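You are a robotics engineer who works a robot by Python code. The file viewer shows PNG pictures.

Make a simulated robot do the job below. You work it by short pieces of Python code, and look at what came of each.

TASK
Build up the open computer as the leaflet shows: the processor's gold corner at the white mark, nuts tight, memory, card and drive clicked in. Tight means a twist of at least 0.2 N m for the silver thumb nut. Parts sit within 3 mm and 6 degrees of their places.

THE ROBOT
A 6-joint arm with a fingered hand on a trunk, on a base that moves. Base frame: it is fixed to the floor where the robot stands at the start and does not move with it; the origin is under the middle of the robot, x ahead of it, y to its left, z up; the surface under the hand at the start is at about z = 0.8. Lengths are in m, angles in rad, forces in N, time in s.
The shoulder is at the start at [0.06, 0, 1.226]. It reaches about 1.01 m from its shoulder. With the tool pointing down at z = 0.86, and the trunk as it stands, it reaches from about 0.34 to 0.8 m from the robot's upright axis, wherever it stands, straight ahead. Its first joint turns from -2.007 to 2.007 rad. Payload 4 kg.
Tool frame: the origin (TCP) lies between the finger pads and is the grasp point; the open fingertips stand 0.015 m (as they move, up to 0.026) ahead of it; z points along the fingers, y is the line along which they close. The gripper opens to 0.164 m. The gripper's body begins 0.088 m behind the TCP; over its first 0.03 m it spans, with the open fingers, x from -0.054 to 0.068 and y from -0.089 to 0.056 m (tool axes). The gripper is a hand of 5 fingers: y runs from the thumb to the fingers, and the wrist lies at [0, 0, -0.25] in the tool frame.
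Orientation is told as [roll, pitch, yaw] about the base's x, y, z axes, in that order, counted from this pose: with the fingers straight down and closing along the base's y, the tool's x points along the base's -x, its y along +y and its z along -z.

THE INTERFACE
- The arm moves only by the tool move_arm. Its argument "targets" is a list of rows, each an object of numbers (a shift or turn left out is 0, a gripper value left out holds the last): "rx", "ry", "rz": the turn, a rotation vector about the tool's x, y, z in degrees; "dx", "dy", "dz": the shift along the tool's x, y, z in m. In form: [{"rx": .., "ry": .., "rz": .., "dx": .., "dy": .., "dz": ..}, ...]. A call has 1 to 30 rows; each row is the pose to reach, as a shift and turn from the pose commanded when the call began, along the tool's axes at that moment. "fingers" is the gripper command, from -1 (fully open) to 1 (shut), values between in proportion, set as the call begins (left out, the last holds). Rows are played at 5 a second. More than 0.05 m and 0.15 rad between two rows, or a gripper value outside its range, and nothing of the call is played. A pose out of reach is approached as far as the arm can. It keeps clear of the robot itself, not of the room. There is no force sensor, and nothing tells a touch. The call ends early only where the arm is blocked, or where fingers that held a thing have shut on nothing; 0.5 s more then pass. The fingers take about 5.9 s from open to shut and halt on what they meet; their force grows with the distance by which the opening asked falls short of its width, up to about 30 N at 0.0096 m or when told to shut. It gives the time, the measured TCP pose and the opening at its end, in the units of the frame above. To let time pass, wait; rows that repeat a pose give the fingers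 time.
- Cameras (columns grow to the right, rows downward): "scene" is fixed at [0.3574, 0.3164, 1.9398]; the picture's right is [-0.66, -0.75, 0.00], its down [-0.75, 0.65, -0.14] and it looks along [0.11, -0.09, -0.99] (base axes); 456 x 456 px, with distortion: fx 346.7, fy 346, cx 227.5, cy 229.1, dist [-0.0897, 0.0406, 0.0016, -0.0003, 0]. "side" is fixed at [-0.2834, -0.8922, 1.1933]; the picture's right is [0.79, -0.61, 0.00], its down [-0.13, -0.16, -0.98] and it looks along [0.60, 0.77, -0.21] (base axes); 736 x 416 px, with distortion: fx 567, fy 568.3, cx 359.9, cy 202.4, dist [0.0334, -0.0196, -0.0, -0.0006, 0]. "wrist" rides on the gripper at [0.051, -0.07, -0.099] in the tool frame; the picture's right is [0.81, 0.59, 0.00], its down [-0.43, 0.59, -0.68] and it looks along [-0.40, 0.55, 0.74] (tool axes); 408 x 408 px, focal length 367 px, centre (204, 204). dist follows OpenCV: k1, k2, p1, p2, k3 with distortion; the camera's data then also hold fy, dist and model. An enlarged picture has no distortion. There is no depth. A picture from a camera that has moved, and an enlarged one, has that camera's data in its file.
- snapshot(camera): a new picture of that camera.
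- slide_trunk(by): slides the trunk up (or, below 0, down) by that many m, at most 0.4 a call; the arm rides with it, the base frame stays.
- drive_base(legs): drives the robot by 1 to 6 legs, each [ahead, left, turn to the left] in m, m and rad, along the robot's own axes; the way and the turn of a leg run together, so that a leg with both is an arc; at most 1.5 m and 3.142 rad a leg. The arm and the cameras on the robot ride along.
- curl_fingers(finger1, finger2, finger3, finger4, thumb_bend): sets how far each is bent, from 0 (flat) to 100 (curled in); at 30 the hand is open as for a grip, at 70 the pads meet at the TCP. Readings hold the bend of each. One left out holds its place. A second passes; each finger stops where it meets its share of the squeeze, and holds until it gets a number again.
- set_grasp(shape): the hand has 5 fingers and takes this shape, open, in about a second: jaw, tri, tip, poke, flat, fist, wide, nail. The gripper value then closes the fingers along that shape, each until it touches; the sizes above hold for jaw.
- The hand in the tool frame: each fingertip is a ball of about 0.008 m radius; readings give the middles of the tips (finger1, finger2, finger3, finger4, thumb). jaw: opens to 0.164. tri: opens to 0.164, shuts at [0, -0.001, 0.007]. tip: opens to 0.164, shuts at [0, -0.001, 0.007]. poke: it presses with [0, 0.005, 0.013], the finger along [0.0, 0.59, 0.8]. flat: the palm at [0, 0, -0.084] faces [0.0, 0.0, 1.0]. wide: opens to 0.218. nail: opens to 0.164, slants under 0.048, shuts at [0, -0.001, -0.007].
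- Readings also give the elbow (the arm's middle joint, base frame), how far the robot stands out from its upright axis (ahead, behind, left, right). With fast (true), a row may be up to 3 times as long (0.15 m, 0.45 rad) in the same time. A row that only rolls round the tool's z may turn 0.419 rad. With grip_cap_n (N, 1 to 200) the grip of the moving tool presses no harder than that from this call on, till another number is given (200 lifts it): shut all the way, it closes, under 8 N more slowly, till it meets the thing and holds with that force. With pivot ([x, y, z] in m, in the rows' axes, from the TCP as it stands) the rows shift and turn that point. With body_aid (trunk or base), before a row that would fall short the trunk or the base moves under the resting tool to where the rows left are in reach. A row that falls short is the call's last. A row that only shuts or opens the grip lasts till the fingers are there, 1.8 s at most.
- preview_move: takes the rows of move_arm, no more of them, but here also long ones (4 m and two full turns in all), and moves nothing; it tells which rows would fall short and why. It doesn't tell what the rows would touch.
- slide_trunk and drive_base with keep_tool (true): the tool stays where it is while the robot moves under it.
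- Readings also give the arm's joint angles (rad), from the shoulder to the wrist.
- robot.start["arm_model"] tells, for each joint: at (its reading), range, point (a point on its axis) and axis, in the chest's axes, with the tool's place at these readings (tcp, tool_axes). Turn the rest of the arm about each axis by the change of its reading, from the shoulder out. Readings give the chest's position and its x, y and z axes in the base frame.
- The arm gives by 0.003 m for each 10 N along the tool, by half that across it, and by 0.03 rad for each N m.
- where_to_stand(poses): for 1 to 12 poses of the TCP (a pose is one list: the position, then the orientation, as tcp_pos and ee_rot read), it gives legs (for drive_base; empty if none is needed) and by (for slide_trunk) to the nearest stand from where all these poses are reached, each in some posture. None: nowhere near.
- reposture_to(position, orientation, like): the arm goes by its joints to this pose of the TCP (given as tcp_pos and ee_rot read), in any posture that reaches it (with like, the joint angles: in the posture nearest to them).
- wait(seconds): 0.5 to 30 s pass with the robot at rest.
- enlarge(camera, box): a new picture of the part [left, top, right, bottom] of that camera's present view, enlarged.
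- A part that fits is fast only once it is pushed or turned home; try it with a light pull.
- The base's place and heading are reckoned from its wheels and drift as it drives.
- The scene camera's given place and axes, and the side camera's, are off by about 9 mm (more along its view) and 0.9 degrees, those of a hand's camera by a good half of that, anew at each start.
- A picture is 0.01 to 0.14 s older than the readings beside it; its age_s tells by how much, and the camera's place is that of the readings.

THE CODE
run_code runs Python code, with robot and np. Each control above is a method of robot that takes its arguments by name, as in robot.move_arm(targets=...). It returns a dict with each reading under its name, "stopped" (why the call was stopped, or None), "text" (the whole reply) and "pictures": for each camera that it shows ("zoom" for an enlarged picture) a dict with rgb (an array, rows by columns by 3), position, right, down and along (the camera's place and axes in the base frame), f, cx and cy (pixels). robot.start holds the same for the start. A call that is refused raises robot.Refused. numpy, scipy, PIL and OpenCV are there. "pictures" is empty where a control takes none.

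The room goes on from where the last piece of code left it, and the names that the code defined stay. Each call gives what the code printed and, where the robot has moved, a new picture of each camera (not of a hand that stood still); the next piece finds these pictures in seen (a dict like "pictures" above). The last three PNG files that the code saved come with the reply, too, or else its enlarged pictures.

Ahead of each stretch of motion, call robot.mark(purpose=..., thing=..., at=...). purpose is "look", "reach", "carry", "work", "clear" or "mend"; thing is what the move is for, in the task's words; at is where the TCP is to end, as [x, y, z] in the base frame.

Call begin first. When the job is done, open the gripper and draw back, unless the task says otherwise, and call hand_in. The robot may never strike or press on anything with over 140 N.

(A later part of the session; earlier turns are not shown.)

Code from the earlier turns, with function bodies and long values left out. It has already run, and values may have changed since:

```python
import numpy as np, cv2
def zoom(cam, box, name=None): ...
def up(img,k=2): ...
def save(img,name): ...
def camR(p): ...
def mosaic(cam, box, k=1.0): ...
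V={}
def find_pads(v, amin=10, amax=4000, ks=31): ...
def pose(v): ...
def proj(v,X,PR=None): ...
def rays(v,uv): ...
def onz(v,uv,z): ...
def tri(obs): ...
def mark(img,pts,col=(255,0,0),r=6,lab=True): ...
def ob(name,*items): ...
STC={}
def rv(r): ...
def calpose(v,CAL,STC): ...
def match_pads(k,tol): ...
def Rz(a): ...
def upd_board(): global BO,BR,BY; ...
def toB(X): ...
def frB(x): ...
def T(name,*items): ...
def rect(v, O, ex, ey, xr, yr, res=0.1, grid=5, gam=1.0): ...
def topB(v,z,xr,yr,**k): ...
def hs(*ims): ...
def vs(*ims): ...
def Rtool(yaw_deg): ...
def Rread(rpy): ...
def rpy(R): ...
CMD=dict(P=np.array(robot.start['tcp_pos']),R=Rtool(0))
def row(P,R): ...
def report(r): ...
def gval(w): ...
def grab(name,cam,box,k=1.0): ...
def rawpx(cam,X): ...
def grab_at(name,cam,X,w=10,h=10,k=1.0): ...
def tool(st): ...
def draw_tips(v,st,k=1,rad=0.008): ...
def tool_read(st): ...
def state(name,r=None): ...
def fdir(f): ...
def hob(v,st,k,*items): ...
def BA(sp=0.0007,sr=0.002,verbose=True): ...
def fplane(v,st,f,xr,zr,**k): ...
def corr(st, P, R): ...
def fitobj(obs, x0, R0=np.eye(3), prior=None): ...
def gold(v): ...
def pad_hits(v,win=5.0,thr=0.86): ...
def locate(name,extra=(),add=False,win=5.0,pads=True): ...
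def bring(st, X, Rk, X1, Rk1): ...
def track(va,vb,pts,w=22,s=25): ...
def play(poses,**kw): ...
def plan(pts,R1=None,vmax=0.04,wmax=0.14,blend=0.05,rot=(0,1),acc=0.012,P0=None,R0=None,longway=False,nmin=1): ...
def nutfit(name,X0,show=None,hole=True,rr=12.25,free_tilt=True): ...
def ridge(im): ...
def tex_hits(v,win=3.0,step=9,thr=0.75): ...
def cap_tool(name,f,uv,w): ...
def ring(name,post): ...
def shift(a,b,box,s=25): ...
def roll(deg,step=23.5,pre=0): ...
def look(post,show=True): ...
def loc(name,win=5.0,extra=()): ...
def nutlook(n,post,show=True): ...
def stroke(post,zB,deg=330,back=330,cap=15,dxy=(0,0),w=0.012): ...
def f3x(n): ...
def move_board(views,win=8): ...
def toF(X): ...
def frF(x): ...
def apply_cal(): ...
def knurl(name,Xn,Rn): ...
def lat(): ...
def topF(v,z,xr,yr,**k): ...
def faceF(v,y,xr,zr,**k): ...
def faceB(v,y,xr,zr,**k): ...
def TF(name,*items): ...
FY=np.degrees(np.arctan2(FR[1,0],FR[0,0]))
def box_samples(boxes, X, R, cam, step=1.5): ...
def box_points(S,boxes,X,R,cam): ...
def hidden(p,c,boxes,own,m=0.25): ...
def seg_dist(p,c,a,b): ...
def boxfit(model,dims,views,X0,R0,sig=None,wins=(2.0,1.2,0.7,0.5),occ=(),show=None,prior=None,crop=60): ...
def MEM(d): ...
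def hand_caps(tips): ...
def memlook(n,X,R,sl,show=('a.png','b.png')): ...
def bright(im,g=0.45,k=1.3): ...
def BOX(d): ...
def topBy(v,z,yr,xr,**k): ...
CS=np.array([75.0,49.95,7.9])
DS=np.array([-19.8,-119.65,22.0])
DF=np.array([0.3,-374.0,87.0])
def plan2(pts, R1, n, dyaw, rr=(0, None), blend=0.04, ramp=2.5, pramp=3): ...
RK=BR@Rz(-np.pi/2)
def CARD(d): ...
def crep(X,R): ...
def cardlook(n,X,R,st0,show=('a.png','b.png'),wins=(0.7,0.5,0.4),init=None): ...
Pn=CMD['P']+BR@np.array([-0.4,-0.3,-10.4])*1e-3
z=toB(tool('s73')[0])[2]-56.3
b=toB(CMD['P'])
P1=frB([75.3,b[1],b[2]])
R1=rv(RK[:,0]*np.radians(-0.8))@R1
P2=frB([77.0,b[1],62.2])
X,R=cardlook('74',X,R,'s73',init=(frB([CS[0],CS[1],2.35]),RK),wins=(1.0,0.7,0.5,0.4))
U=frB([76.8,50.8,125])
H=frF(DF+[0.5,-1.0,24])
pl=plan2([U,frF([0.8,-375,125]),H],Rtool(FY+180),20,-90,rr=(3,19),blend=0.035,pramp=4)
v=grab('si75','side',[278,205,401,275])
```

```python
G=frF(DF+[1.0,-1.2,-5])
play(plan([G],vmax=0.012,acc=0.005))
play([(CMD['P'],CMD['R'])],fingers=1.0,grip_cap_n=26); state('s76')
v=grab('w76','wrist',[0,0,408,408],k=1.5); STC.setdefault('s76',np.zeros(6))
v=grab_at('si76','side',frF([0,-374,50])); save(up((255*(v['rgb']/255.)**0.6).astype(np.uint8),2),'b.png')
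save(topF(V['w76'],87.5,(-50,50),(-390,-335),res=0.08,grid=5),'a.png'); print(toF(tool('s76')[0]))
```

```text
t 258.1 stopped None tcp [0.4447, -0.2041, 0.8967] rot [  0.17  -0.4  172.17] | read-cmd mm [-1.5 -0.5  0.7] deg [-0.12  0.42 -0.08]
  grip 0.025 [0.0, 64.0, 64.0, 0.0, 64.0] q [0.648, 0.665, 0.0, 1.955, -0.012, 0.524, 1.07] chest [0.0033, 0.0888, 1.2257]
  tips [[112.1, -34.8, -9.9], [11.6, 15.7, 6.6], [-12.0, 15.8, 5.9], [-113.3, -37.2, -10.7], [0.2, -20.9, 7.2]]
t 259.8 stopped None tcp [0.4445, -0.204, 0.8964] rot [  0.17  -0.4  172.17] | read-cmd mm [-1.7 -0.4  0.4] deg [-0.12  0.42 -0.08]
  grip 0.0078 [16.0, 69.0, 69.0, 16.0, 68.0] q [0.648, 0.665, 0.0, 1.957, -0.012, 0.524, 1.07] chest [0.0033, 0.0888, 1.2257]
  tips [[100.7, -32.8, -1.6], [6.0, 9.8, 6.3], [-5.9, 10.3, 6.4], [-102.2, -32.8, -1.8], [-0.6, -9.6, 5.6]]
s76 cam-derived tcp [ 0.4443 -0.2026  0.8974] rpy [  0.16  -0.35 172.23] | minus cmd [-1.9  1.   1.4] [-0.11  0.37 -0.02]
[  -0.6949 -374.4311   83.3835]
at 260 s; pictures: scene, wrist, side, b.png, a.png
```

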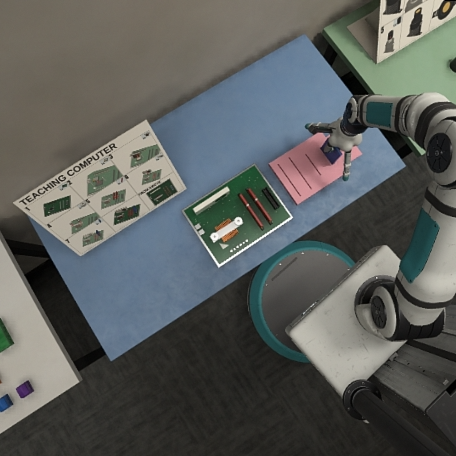

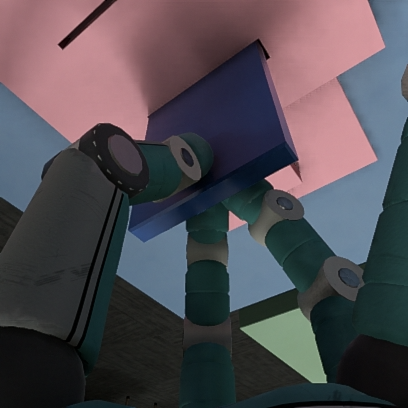

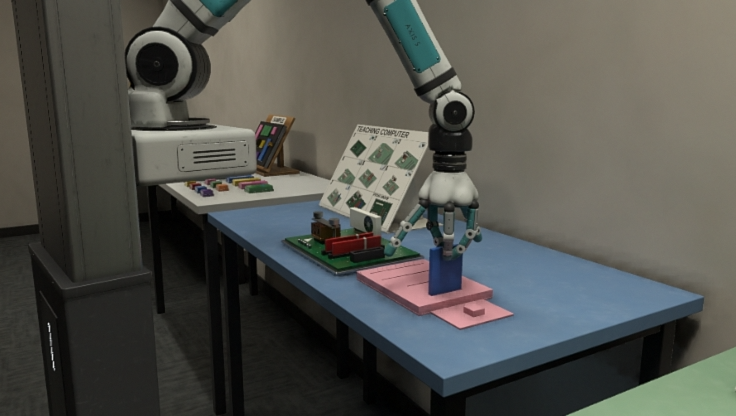

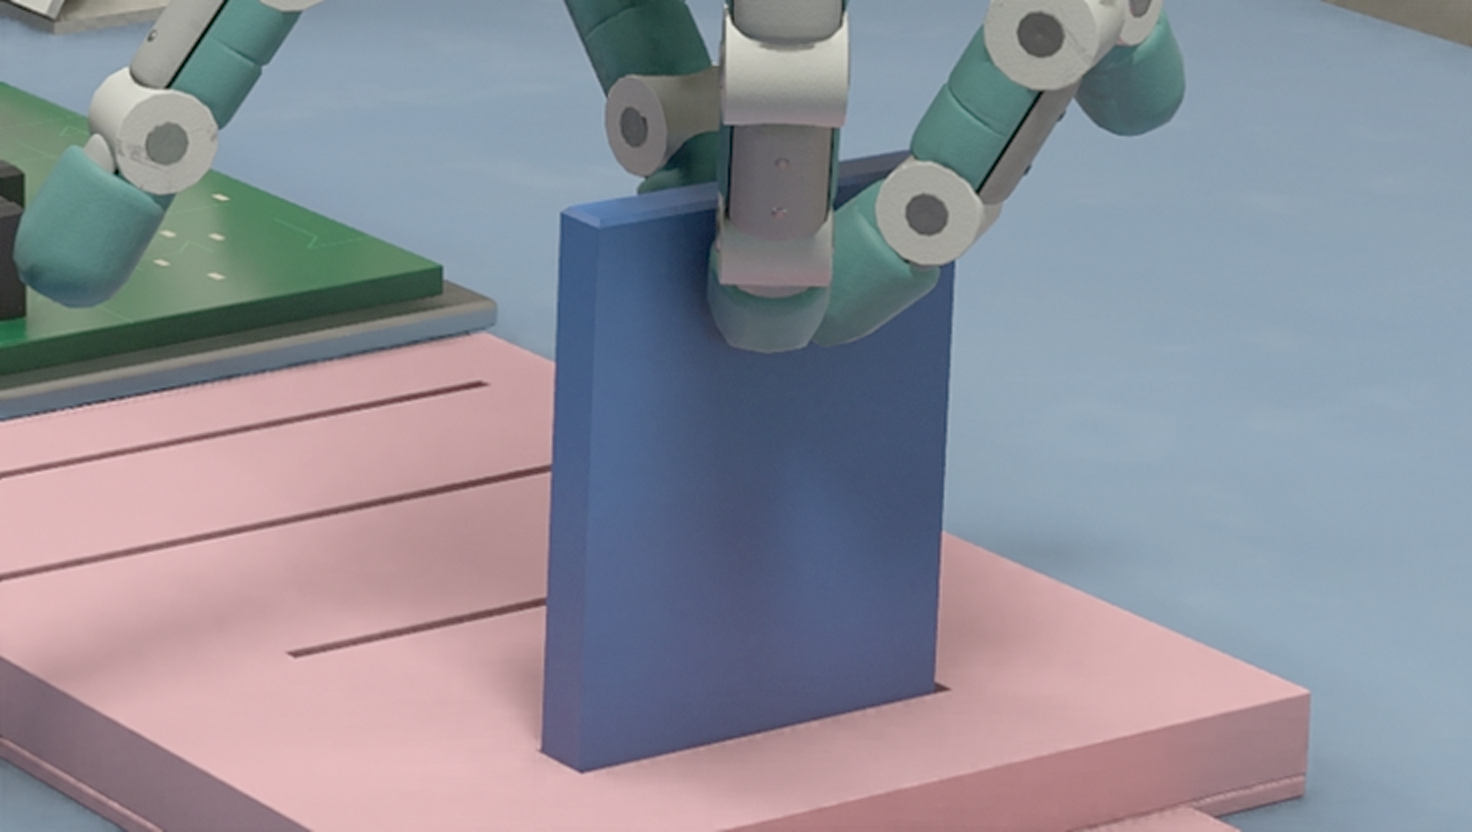

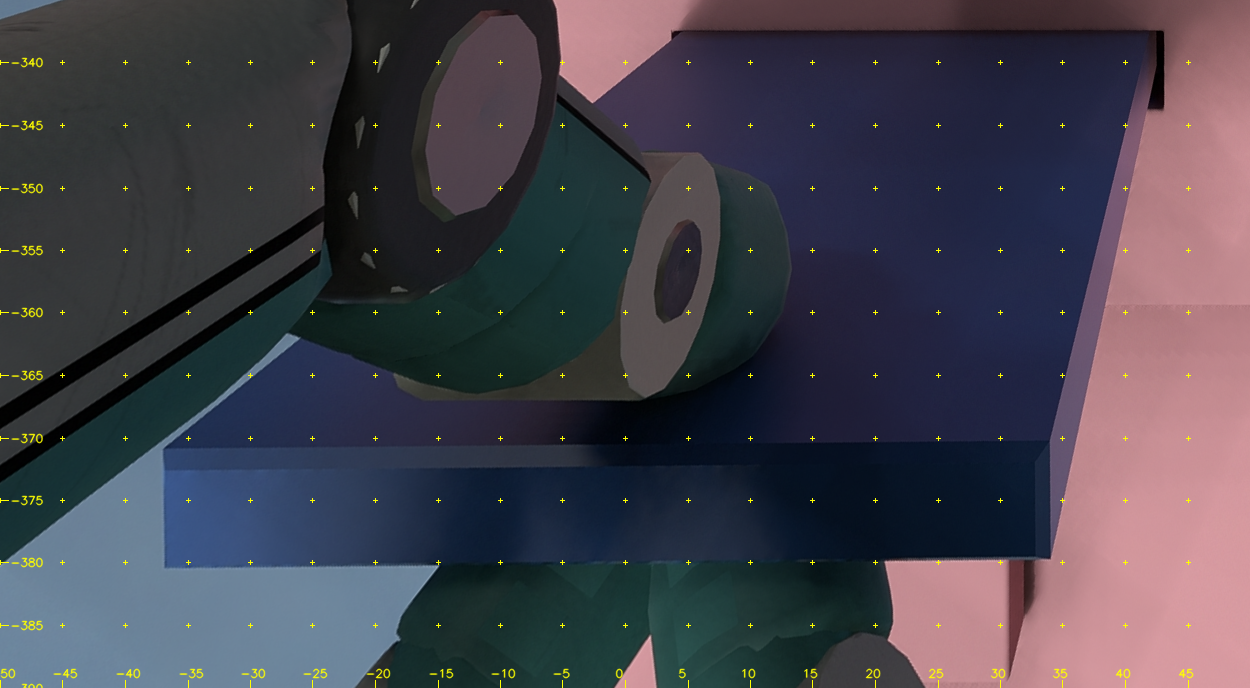

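```python
H=frB([DS[0]+0.3,DS[1]-0.6,124])
robot.mark(purpose='carry',thing='drive',at=[float(x) for x in frB([DS[0],DS[1],110])])
pl=plan([CMD['P']+[0,0,0.048],H+[0,0,0.016],H],Rtool(np.degrees(BY)+180),vmax=0.03,acc=0.006,blend=0.03); print(len(pl)); print(np.round([toB(p) for p,_ in pl]))
play(pl); state('s77')
v=grab('w77','wrist',[0,0,408,408],k=1.5); loc('w77'); save(bright(v['rgb'],0.6,1),'a.png')
v=grab_at('si77','side',frB(DS+[0,0,40])); save(up((255*(v['rgb']/255.)**0.6).astype(np.uint8),2),'b.png')
v=grab_at('sc77','scene',frB(DS+[0,0,50])); save(up(v['rgb'],2),'c.png')
```

```text
16
[[  -1. -370.   85.]
 [  -1. -370.   93.]
 [  -1. -370.  107.]
 [  -2. -363.  124.]
 [  -3. -341.  131.]
 [  -5. -313.  132.]
 [  -7. -286.  133.]
 [  -9. -259.  134.]
 [ -11. -232.  136.]
 [ -13. -205.  137.]
 [ -15. -178.  138.]
 [ -17. -153.  139.]
 [ -18. -134.  139.]
 [ -19. -121.  135.]
 [ -20. -120.  127.]
 [ -20. -120.  124.]]
t 264.0 stopped None tcp [0.458, 0.0469, 0.9389] rot [  0.06  -0.06 172.69] | read-cmd mm [-1.6  0.1  0.9] deg [-0.05  0.06 -0.05]
  grip 0.0076 [23.0, 69.0, 69.0, 27.0, 68.0] q [0.108, 0.424, 0.0, 2.243, -0.002, 0.475, 1.592] chest [0.0012, 0.0898, 1.2252]
  tips [[94.3, -29.5, 3.9], [5.6, 9.0, 7.0], [-6.0, 9.1, 6.6], [-88.7, -28.9, 4.3], [-0.6, -9.6, 5.6]]
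s77 cam-derived tcp [0.4587 0.0457 0.9368] rpy [  0.06  -0.03 172.63] | minus cmd [-0.9 -1.  -1.2] [-0.06  0.04 -0.11]
w77 3 pads, res px [0.1 0.2 0.2]
  tool [0.4592 0.0471 0.9383] B [ -19.86 -120.    124.22] rpy [  0.05  -0.03 172.64] true-cmd [-0.33  0.29  0.22] sd [0.35 0.27 0.58 1.95 1.99 1.66]
w77 3 pads, res px [0.1 0.2 0.2]
  tool [0.4592 0.0471 0.9383] B [ -19.86 -120.    124.22] rpy [  0.05  -0.03 172.64] true-cmd [-0.33  0.29  0.22] sd [0.35 0.27 0.58 1.95 1.99 1.66]
at 264 s; pictures: scene, wrist, side, a.png, b.png, c.png
```

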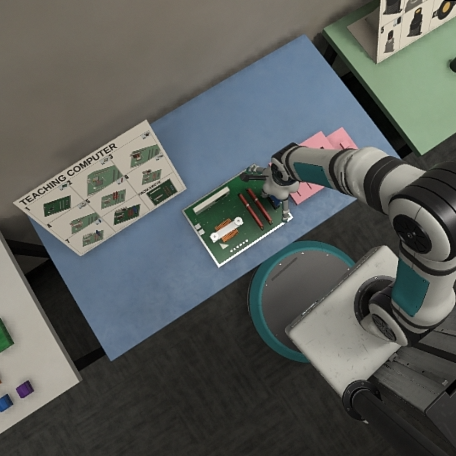

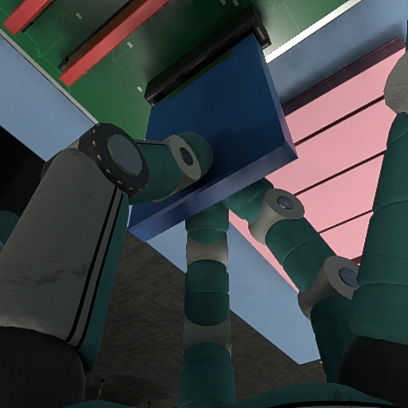

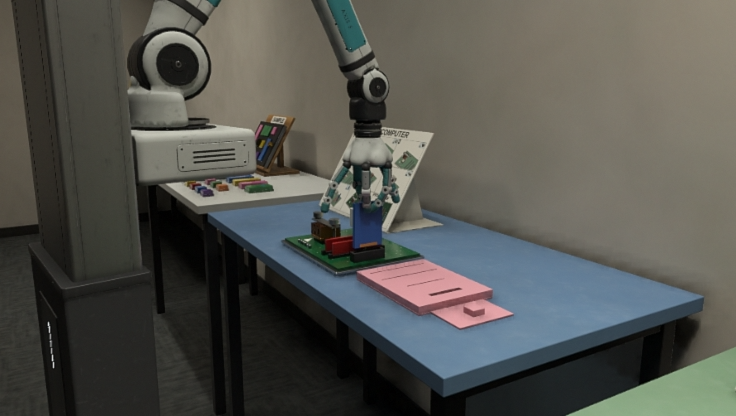

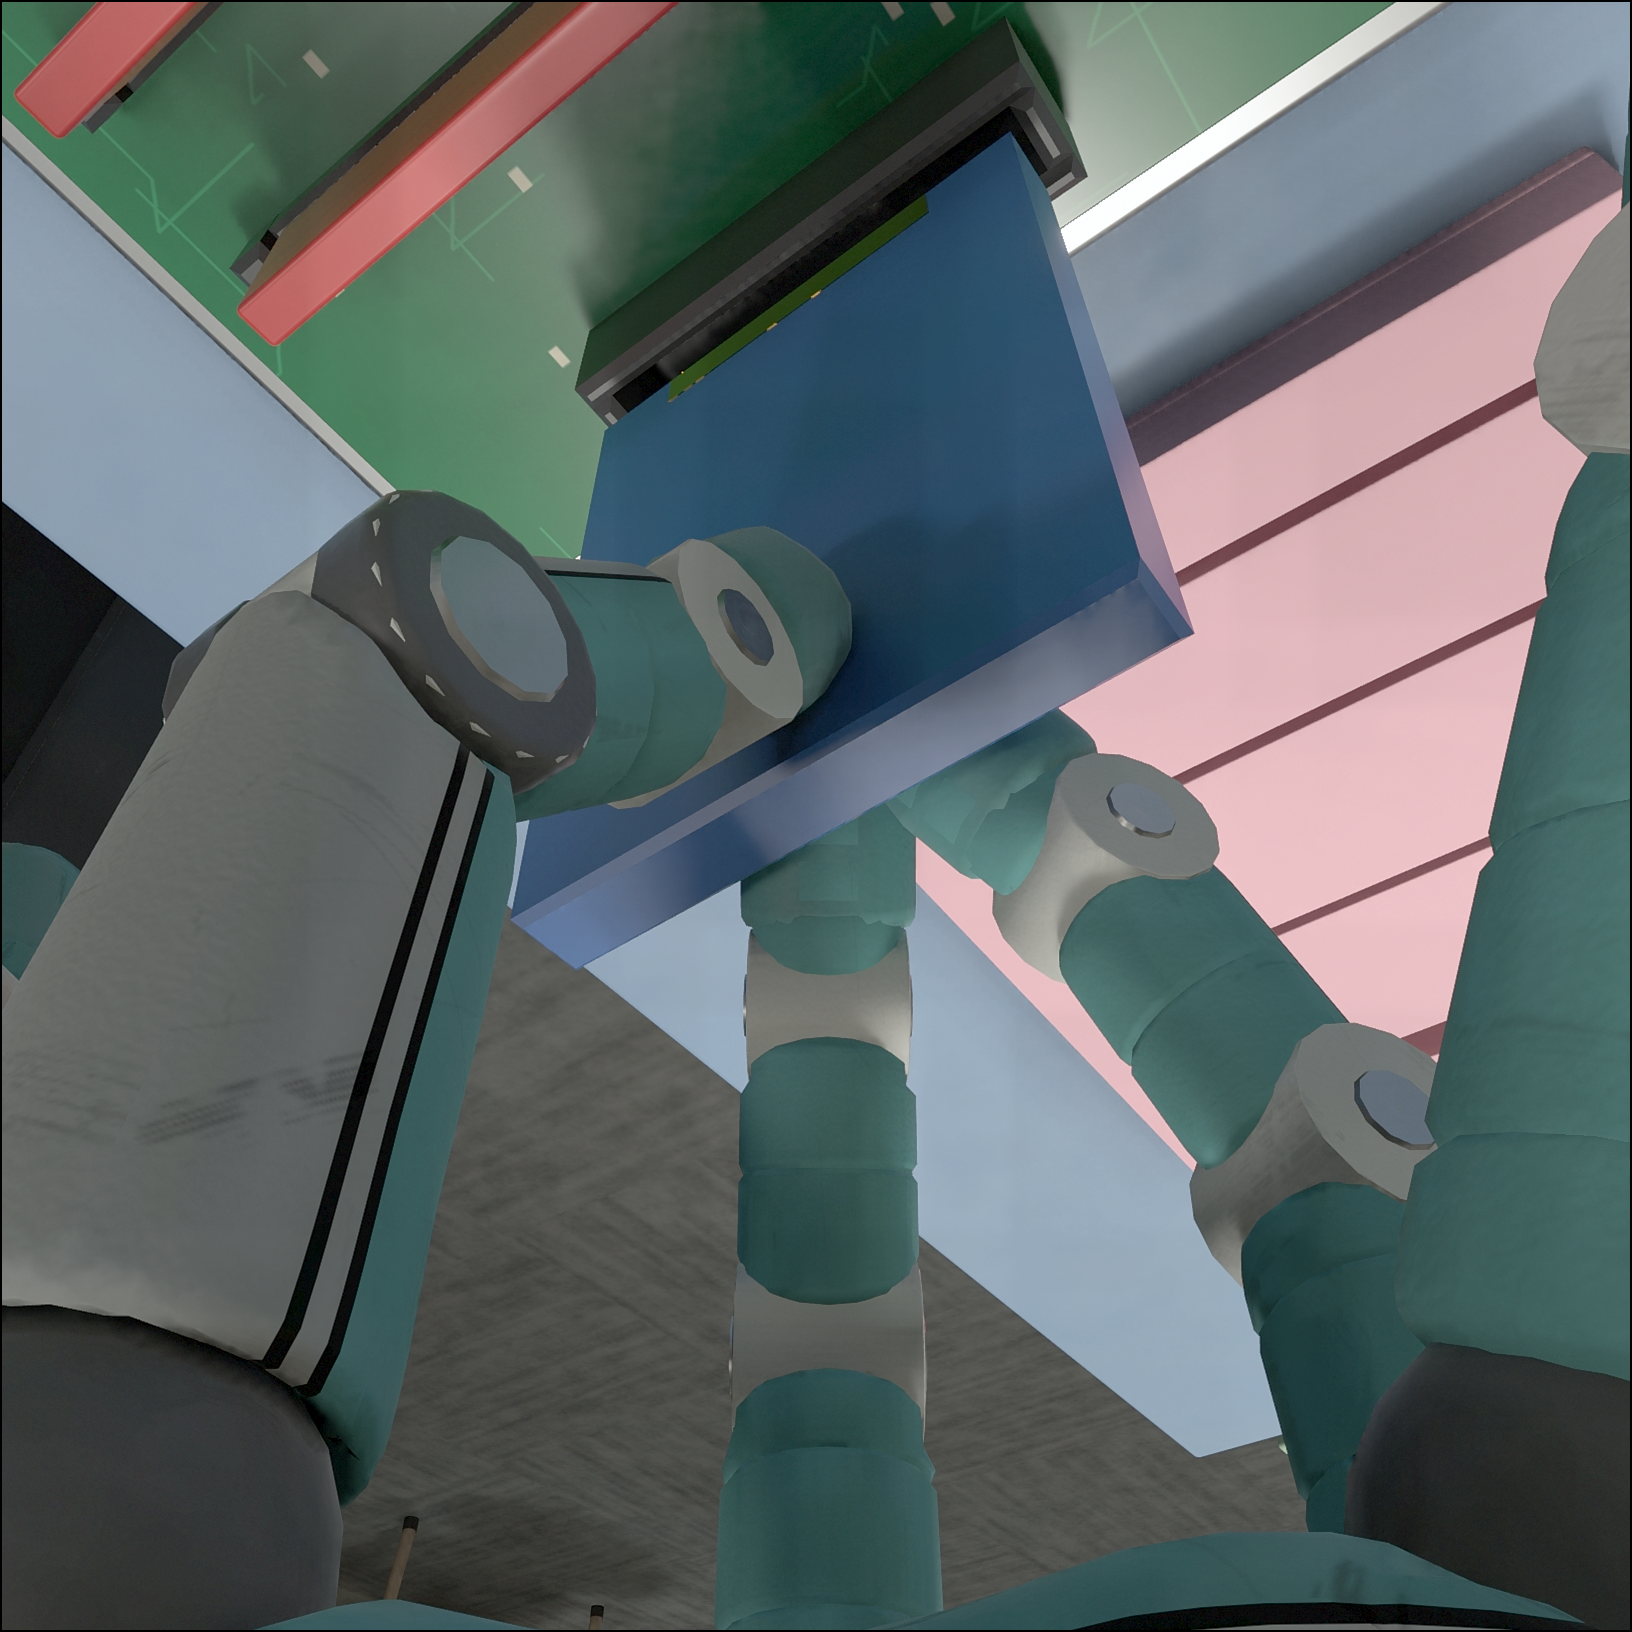

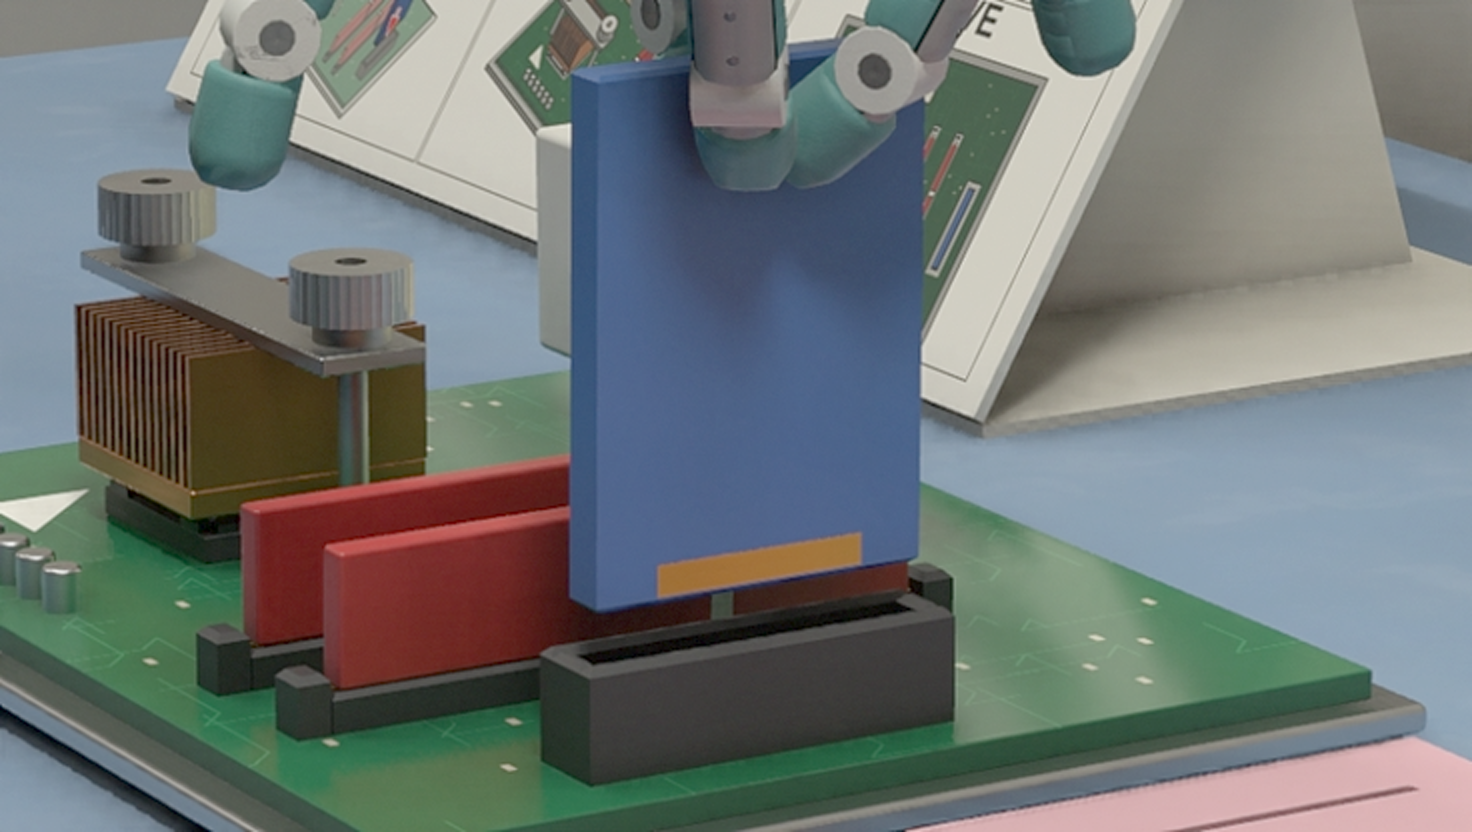

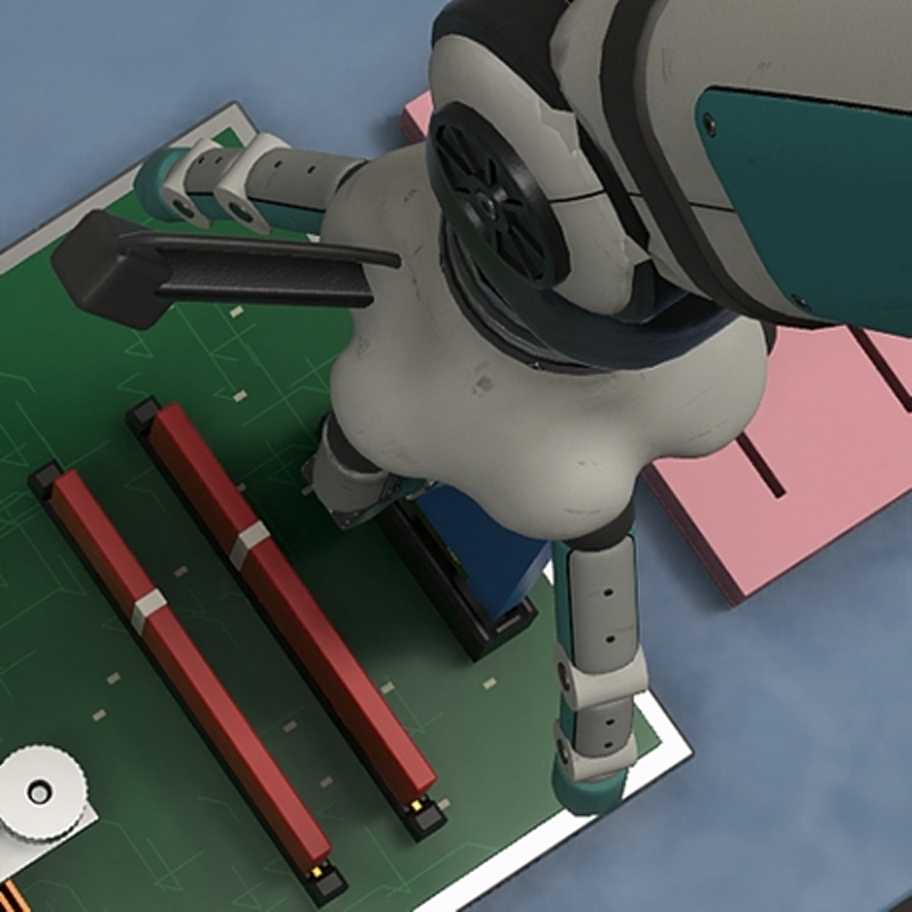

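```python
BAYP=[frB([DS[0]+sx*39.15,DS[1]+sy*9.05,z]) for sx,sy,z in ((1,1,20.2),(1,-1,20.2),(-1,1,20.2),(1,1,0),(-1,1,0))]
print(np.round(proj(V['w77'],np.array(BAYP)),1))
def DRV(d): return [([-d[0],-d[1],0],[d[0],d[1],d[2]],0)]
a,b=34.85,4.75
X,R=fitobj([([a,b,0],'w77',(1010,131)),([-a,b,0],'w77',(605,430)),([a,b,97],'w77',(1140,557)),([a,-b,97],'w77',(1194,632)),([-a,b,97],'w77',(511,918)),([-a,b,0],'si77',(285,298.5)),([-a,-b,0],'si77',(298,305.5)),([a,-b,0],'si77',(459,278.5)),([-a,b,97],'si77',(285.5,36.5)),([-a,-b,97],'si77',(299,41.5))],frB(DS+[0,0,9]),BR)
OCC3=[([-59,-128.7,0],[19.4,-110.6,22],0)]
X,R,DD=boxfit(DRV,[a,b,97],['w77','si77'],X,R,sig=[.2,.1,2],wins=(1.2,0.8,0.5,0.4),show=['a.png','b.png'])
save(bright(topB(V['w77'],22,(-70,30),(-135,-102),res=0.08,grid=5),0.5,1.2),'c.png')
```

```text
[[1018.4   60.4]
 [1085.9  174.9]
 [ 576.   388.8]
 [1003.6   16.9]
 [ 590.4  330.6]]
fit [0.4592 0.0482 0.846 ] B [ -20.09 -118.91   31.93] rpy [ 0.55  0.17 -6.77] res [1.3 0.7 0.8 0.2 1.2 1.4 2.2 1.7 2.3 2.1]
B [ -20.02 -118.84   31.49] rot in B deg [0.94 0.02 0.69] sd [0.03 0.04 0.04] [0.05 0.03 0.05] [('w77', 182, 1.0), ('si77', 187, 0.94)]
  in tool [-0.11 -1.25 92.73] [ 0.99 -0.01  0.79]
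  dims [34.95  4.74 96.92] [0.02 0.04 0.07]
at 264 s; pictures: a.png, b.png, c.png
```

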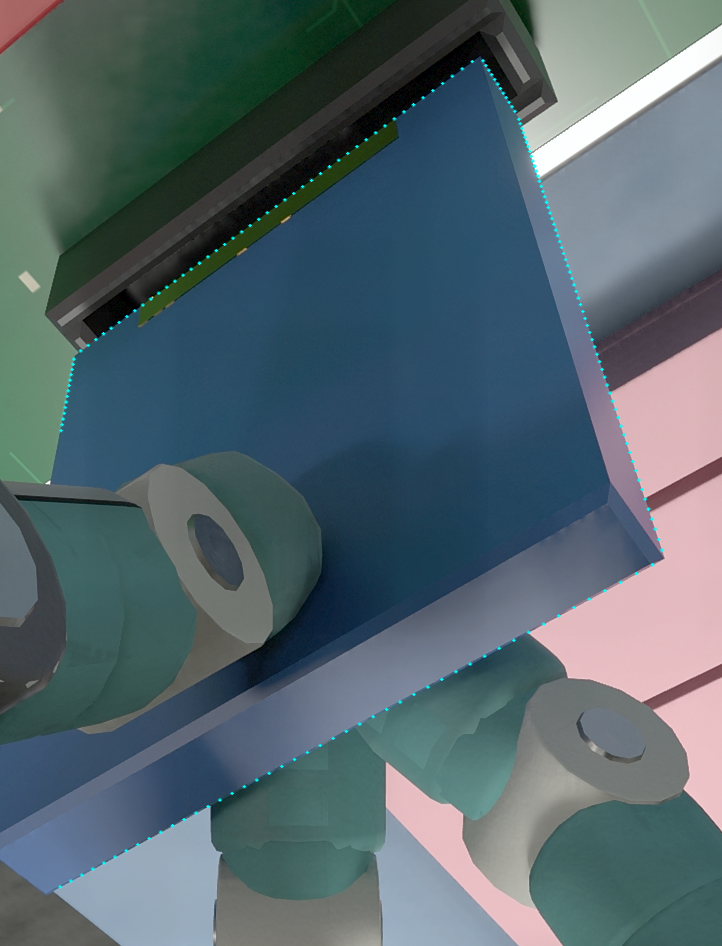

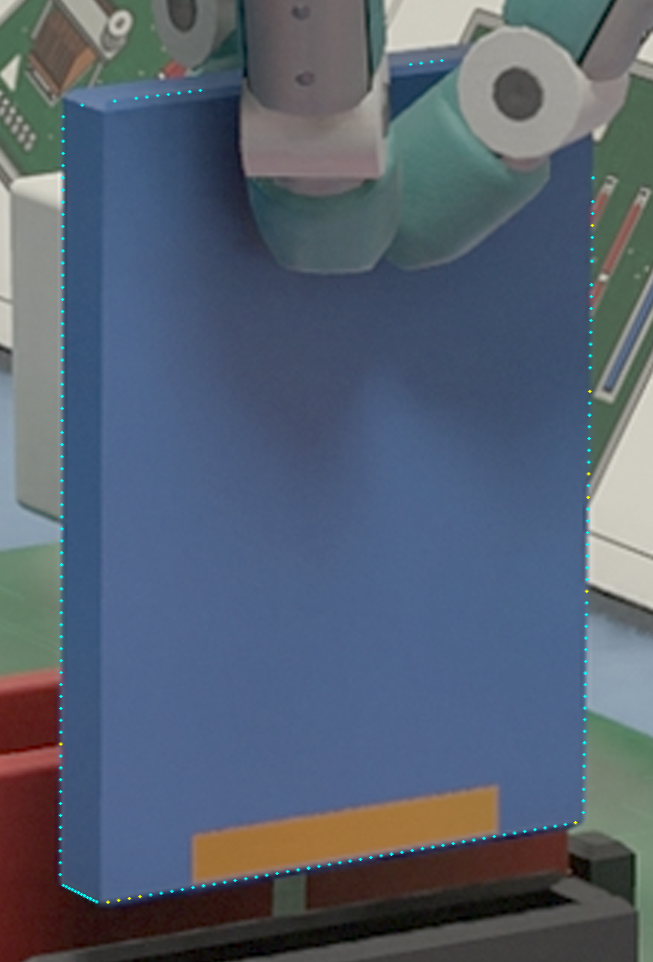

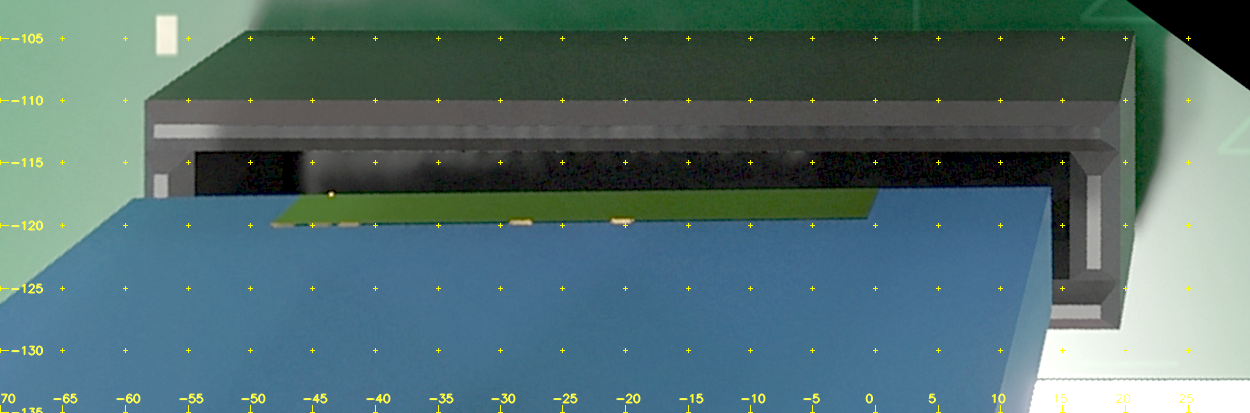

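```python
def drvlook(n,z,show=('a.png','b.png')):
    v=grab('w'+n,'wrist',[0,0,408,408],k=1.5); loc('w'+n); v=grab_at('si'+n,'side',frB(DS+[0,0,35]))
    X,R=boxfit(DRV,DD,['w'+n,'si'+n],frB([DS[0],DS[1],toB(tool('s'+n)[0])[2]-z]),BR,wins=(1.2,0.8,0.5,0.4),occ=OCC3,show=show)
    print('  ends',np.round(toB(X+R@[-0.035,0,0])-[DS[0]-35,DS[1],0],2),np.round(toB(X+R@[0.035,0,0])-[DS[0]+35,DS[1],0],2))
    save(bright(topB(V['w'+n],22,(-70,30),(-135,-102),res=0.08,grid=5),0.5,1.2),'c.png'); return X,R
Pn,Rn=bring('s77',X,R,frB([DS[0],DS[1],22.4]),BR); print(np.round(toB(Pn),2),rpy(Rn))
play(plan([Pn+[0,0,0.002],Pn],Rn,vmax=0.0035,acc=0.002,rot=(0,0.75),blend=0.002)); state('s78')
X,R=drvlook('78',92.7)
```

```text
[ -19.33 -119.54  114.92] [  0.9393   0.0313 172.0577]
t 265.5 stopped None tcp [0.459, 0.0468, 0.9294] rot [  1.03  -0.11 172.23] | read-cmd mm [-0.8 -0.6  0.4] deg [-0.07  0.16  0.17]
  grip 0.0076 [23.0, 69.0, 69.0, 27.0, 68.0] q [0.098, 0.449, 0.0, 2.241, -0.033, 0.452, 1.637] chest [0.0012, 0.0898, 1.2252]
  tips [[94.3, -29.5, 3.9], [5.6, 9.0, 7.0], [-6.0, 9.1, 6.6], [-88.7, -28.9, 4.3], [-0.6, -9.6, 5.6]]
s78 cam-derived tcp [0.4575 0.0464 0.9295] rpy [  0.84  -0.08 172.1 ] | minus cmd [-2.3 -1.1  0.6] [0.12 0.09 0.05]
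w78 3 pads, res px [0.2 0.2 0.2]
  tool [0.4592 0.0476 0.929 ] B [ -19.92 -119.51  114.97] rpy [  0.82  -0.07 172.11] true-cmd [-0.59  0.11  0.05] sd [0.33 0.25 0.54 1.94 1.99 1.65]
w78 3 pads, res px [0.3 0.3 0.4 0.4]
  tool [0.4594 0.0476 0.9293] B [ -19.81 -119.45  115.26] rpy [  0.82  -0.07 172.1 ] true-cmd [-0.47  0.15  0.34] sd [0.31 0.25 0.46 1.92 1.99 1.55]
B [ -20.14 -119.55   22.45] rot in B deg [0.17 0.1  0.08] sd [0.03 0.02 0.02] [0.03 0.03 0.05] [('w78', 181, 0.99), ('si78', 189, 0.9)]
  in tool [-0.22 -1.23 92.8 ] [0.99 0.02 0.72]
  ends [-0.34  0.05 22.51] [-0.34  0.14 22.39]
at 265 s; pictures: scene, wrist, side, a.png, b.png, c.png
```

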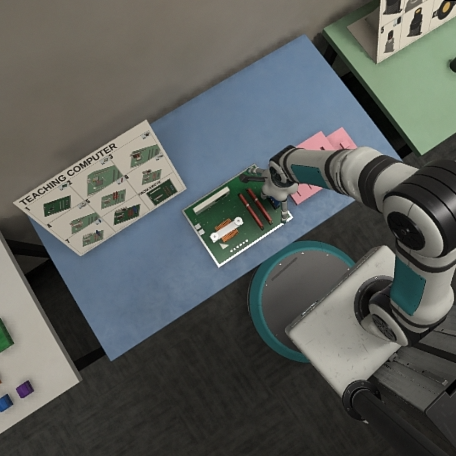

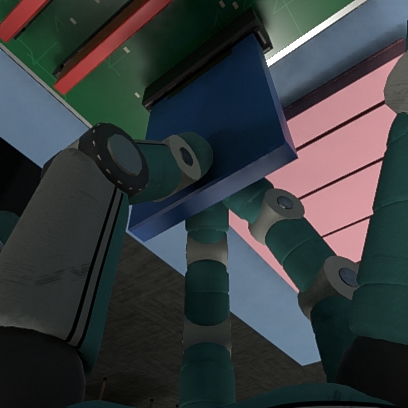

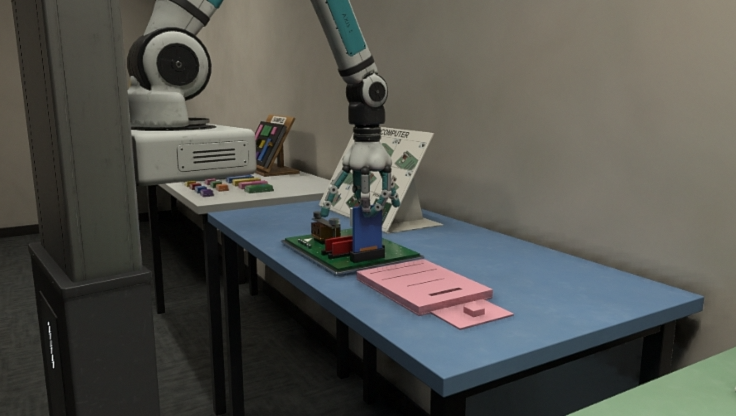

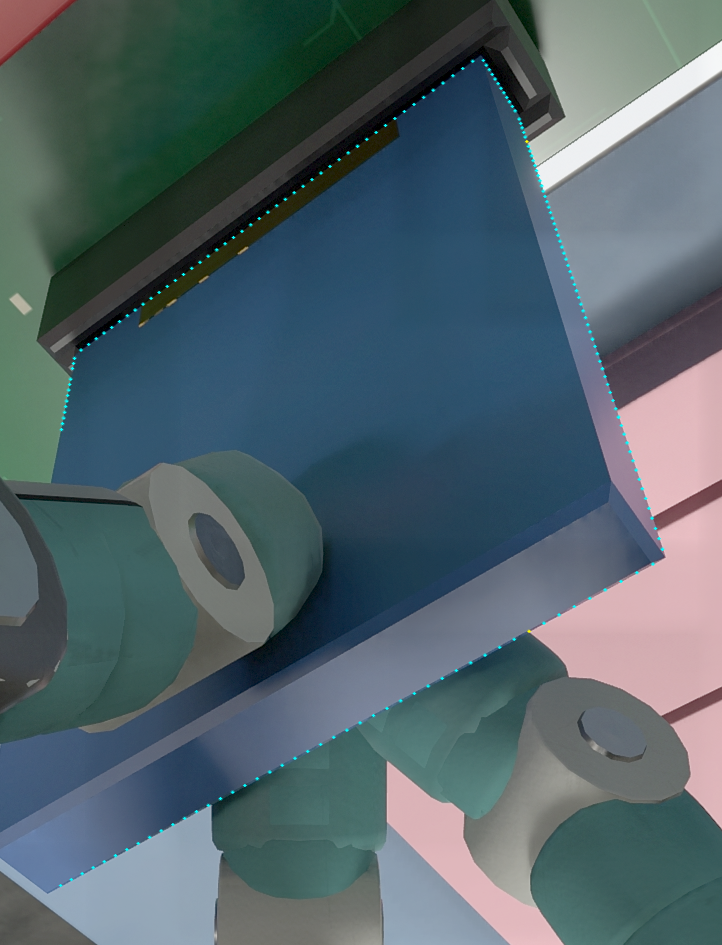

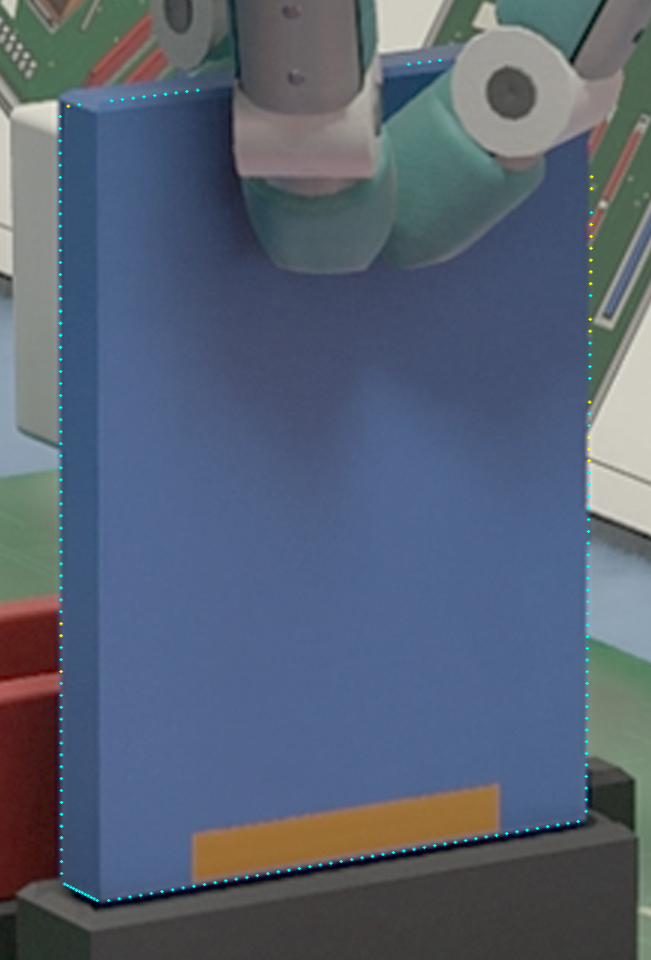

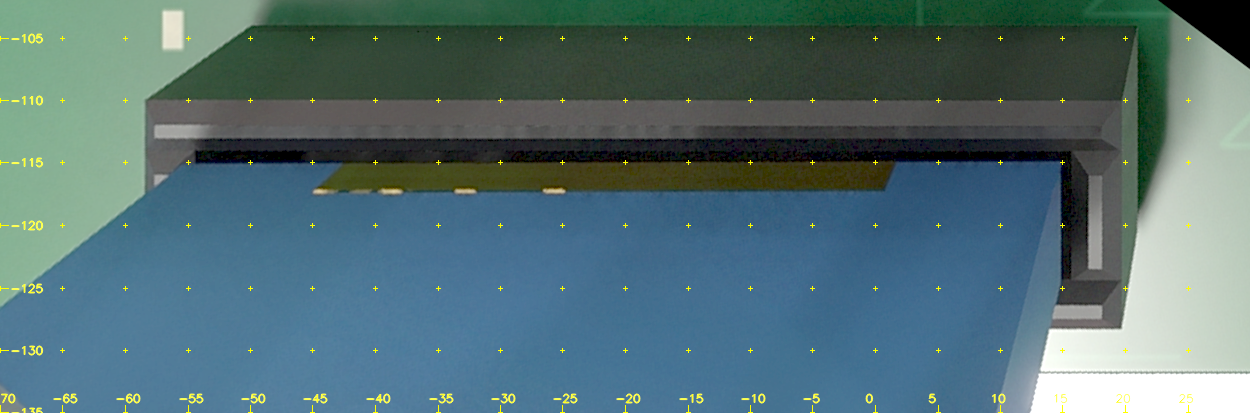

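```python
P1=CMD['P']+BR@np.array([0.35,-0.05,-0.6])*1e-3; Pn=P1+[0,0,-0.0145]
robot.mark(purpose='work',thing='drive',at=[float(x) for x in Pn])
play([(P1,CMD['R'])]+plan([Pn],P0=P1,vmax=0.003,acc=0.0012),fingers=1.0,grip_cap_n=30); state('s79')
X,R=drvlook('79',92.0)
```

```text
t 267.3 stopped None tcp [0.4592, 0.0466, 0.9154] rot [  1.03  -0.11 172.23] | read-cmd mm [-1.  -0.7  1.5] deg [-0.07  0.16  0.17]
  grip 0.0078 [23.0, 69.0, 69.0, 27.0, 68.0] q [0.098, 0.489, 0.0, 2.234, -0.035, 0.421, 1.639] chest [0.0013, 0.0899, 1.2252]
  tips [[94.3, -29.5, 3.9], [5.6, 9.0, 7.0], [-6.0, 9.1, 6.6], [-88.7, -28.9, 4.3], [-0.6, -9.6, 5.6]]
s79 cam-derived tcp [0.4585 0.0457 0.9136] rpy [  0.86  -0.01 172.17] | minus cmd [-1.7 -1.6 -0.3] [0.09 0.03 0.11]
w79 6 pads, res px [0.2 0.5 0.3 0.5 0.2 0. ]
  tool [0.4594 0.0478 0.9145] B [ -19.77 -119.28  100.51] rpy [  0.86  -0.05 172.22] true-cmd [-0.74  0.41  0.69] sd [0.19 0.2  0.23 1.89 1.94 0.99]
w79 6 pads, res px [0.2 0.5 0.2 0.6 0.3 0.2 0.5]
  tool [0.4594 0.0478 0.9146] B [ -19.76 -119.27  100.55] rpy [  0.86  -0.04 172.2 ] true-cmd [-0.74  0.42  0.74] sd [0.19 0.2  0.21 1.87 1.93 0.93]
B [ -19.5  -119.76    7.93] rot in B deg [-0.21 -0.31 -0.03] sd [0.08 0.13 0.04] [0.09 0.06 0.07] [('w79', 105, 0.98), ('si79', 113, 0.97)]
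  in tool [ 0.34 -0.9  92.62] [ 0.64 -0.36  0.5 ]
  ends [ 0.3  -0.09  7.75] [ 0.3  -0.13  8.12]
at 267 s; pictures: scene, wrist, side, a.png, b.png, c.png
```

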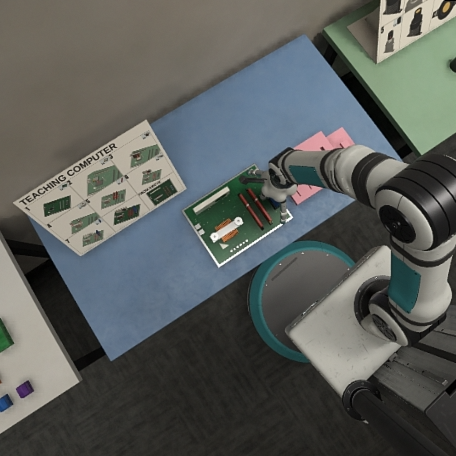

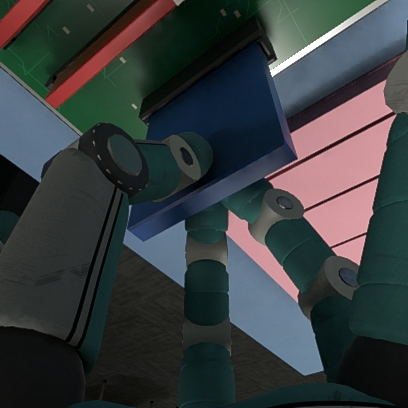

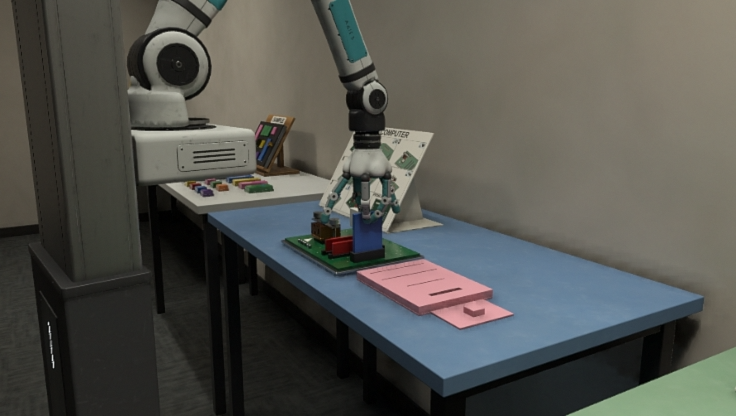

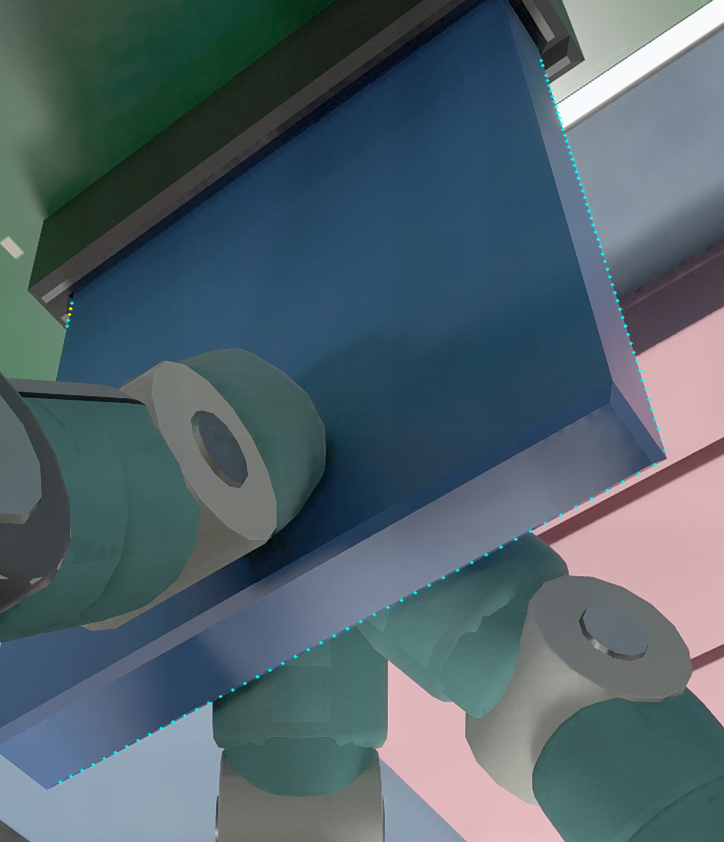

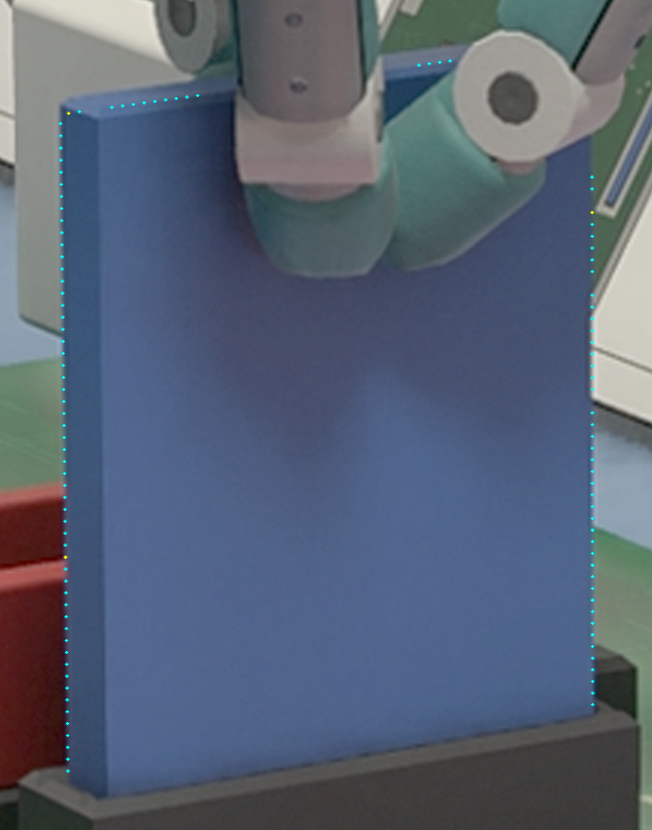

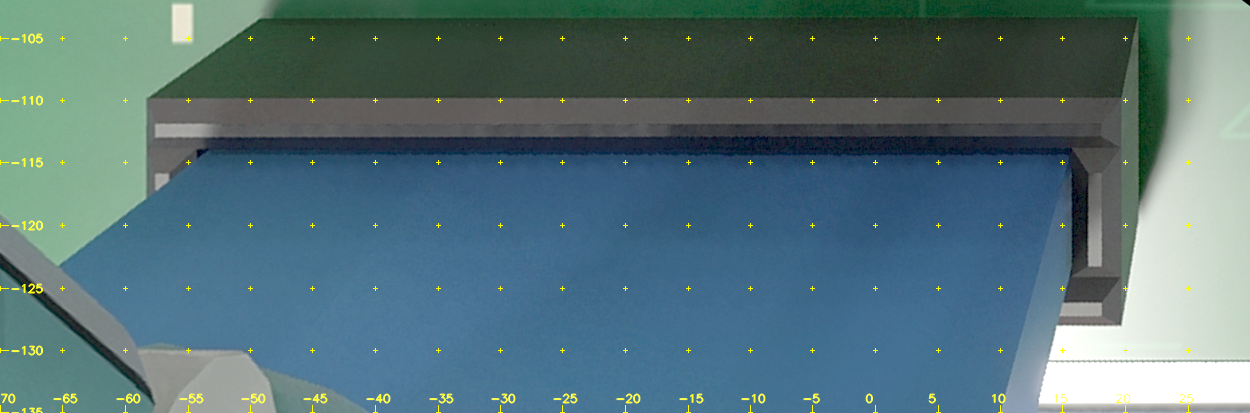

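```python
Pn=CMD['P']+BR@np.array([0,-0.2,-16.8])*1e-3
robot.mark(purpose='work',thing='drive',at=[float(x) for x in Pn])
play(plan([Pn],vmax=0.003,acc=0.002)); state('s80')
X,R=drvlook('80',91.0)
```

```text
t 268.9 stopped None tcp [0.4582, 0.0472, 0.9082] rot [  0.86   0.29 172.29] | read-cmd mm [-1.9  0.1 11.1] deg [ 0.04 -0.26  0.23]
  grip 0.0088 [23.0, 69.0, 69.0, 27.0, 68.0] q [0.098, 0.511, 0.0, 2.229, -0.037, 0.398, 1.642] chest [-0.0001, 0.0898, 1.2267]
  tips [[94.3, -29.5, 3.9], [5.6, 9.0, 7.0], [-5.9, 8.7, 5.1], [-88.7, -28.9, 4.3], [-0.1, -8.9, 5.0]]
s80 cam-derived tcp [0.4586 0.0453 0.9066] rpy [  0.87   0.35 172.23] | minus cmd [-1.6 -1.9  9.5] [ 0.02 -0.33  0.18]
w80 6 pads, res px [0.2 0.4 0.4 0.4 0.2 0.1]
  tool [0.4597 0.0476 0.9078] B [ -19.51 -119.37   93.73] rpy [  0.87   0.33 172.24] true-cmd [-0.48  0.49 10.71] sd [0.18 0.19 0.22 1.88 1.89 0.96]
w80 6 pads, res px [0.3 0.3 0.3 0.5 0.4 0.2 0.6 0.3]
  tool [0.4597 0.0477 0.9078] B [ -19.48 -119.35   93.8 ] rpy [  0.87   0.33 172.23] true-cmd [-0.45  0.51 10.78] sd [0.17 0.19 0.2  1.85 1.9  0.88]
B [ -19.67 -119.24    2.95] rot in B deg [ 0.63 -0.11  0.01] sd [0.1  0.18 0.04] [0.12 0.06 0.07] [('w80', 97, 0.98), ('si80', 108, 0.94)]
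  in tool [-0.71 -1.48 90.84] [1.51 0.21 0.53]
  ends [0.13 0.4  2.88] [0.13 0.41 3.01]
at 269 s; pictures: scene, wrist, side, a.png, b.png, c.png
```

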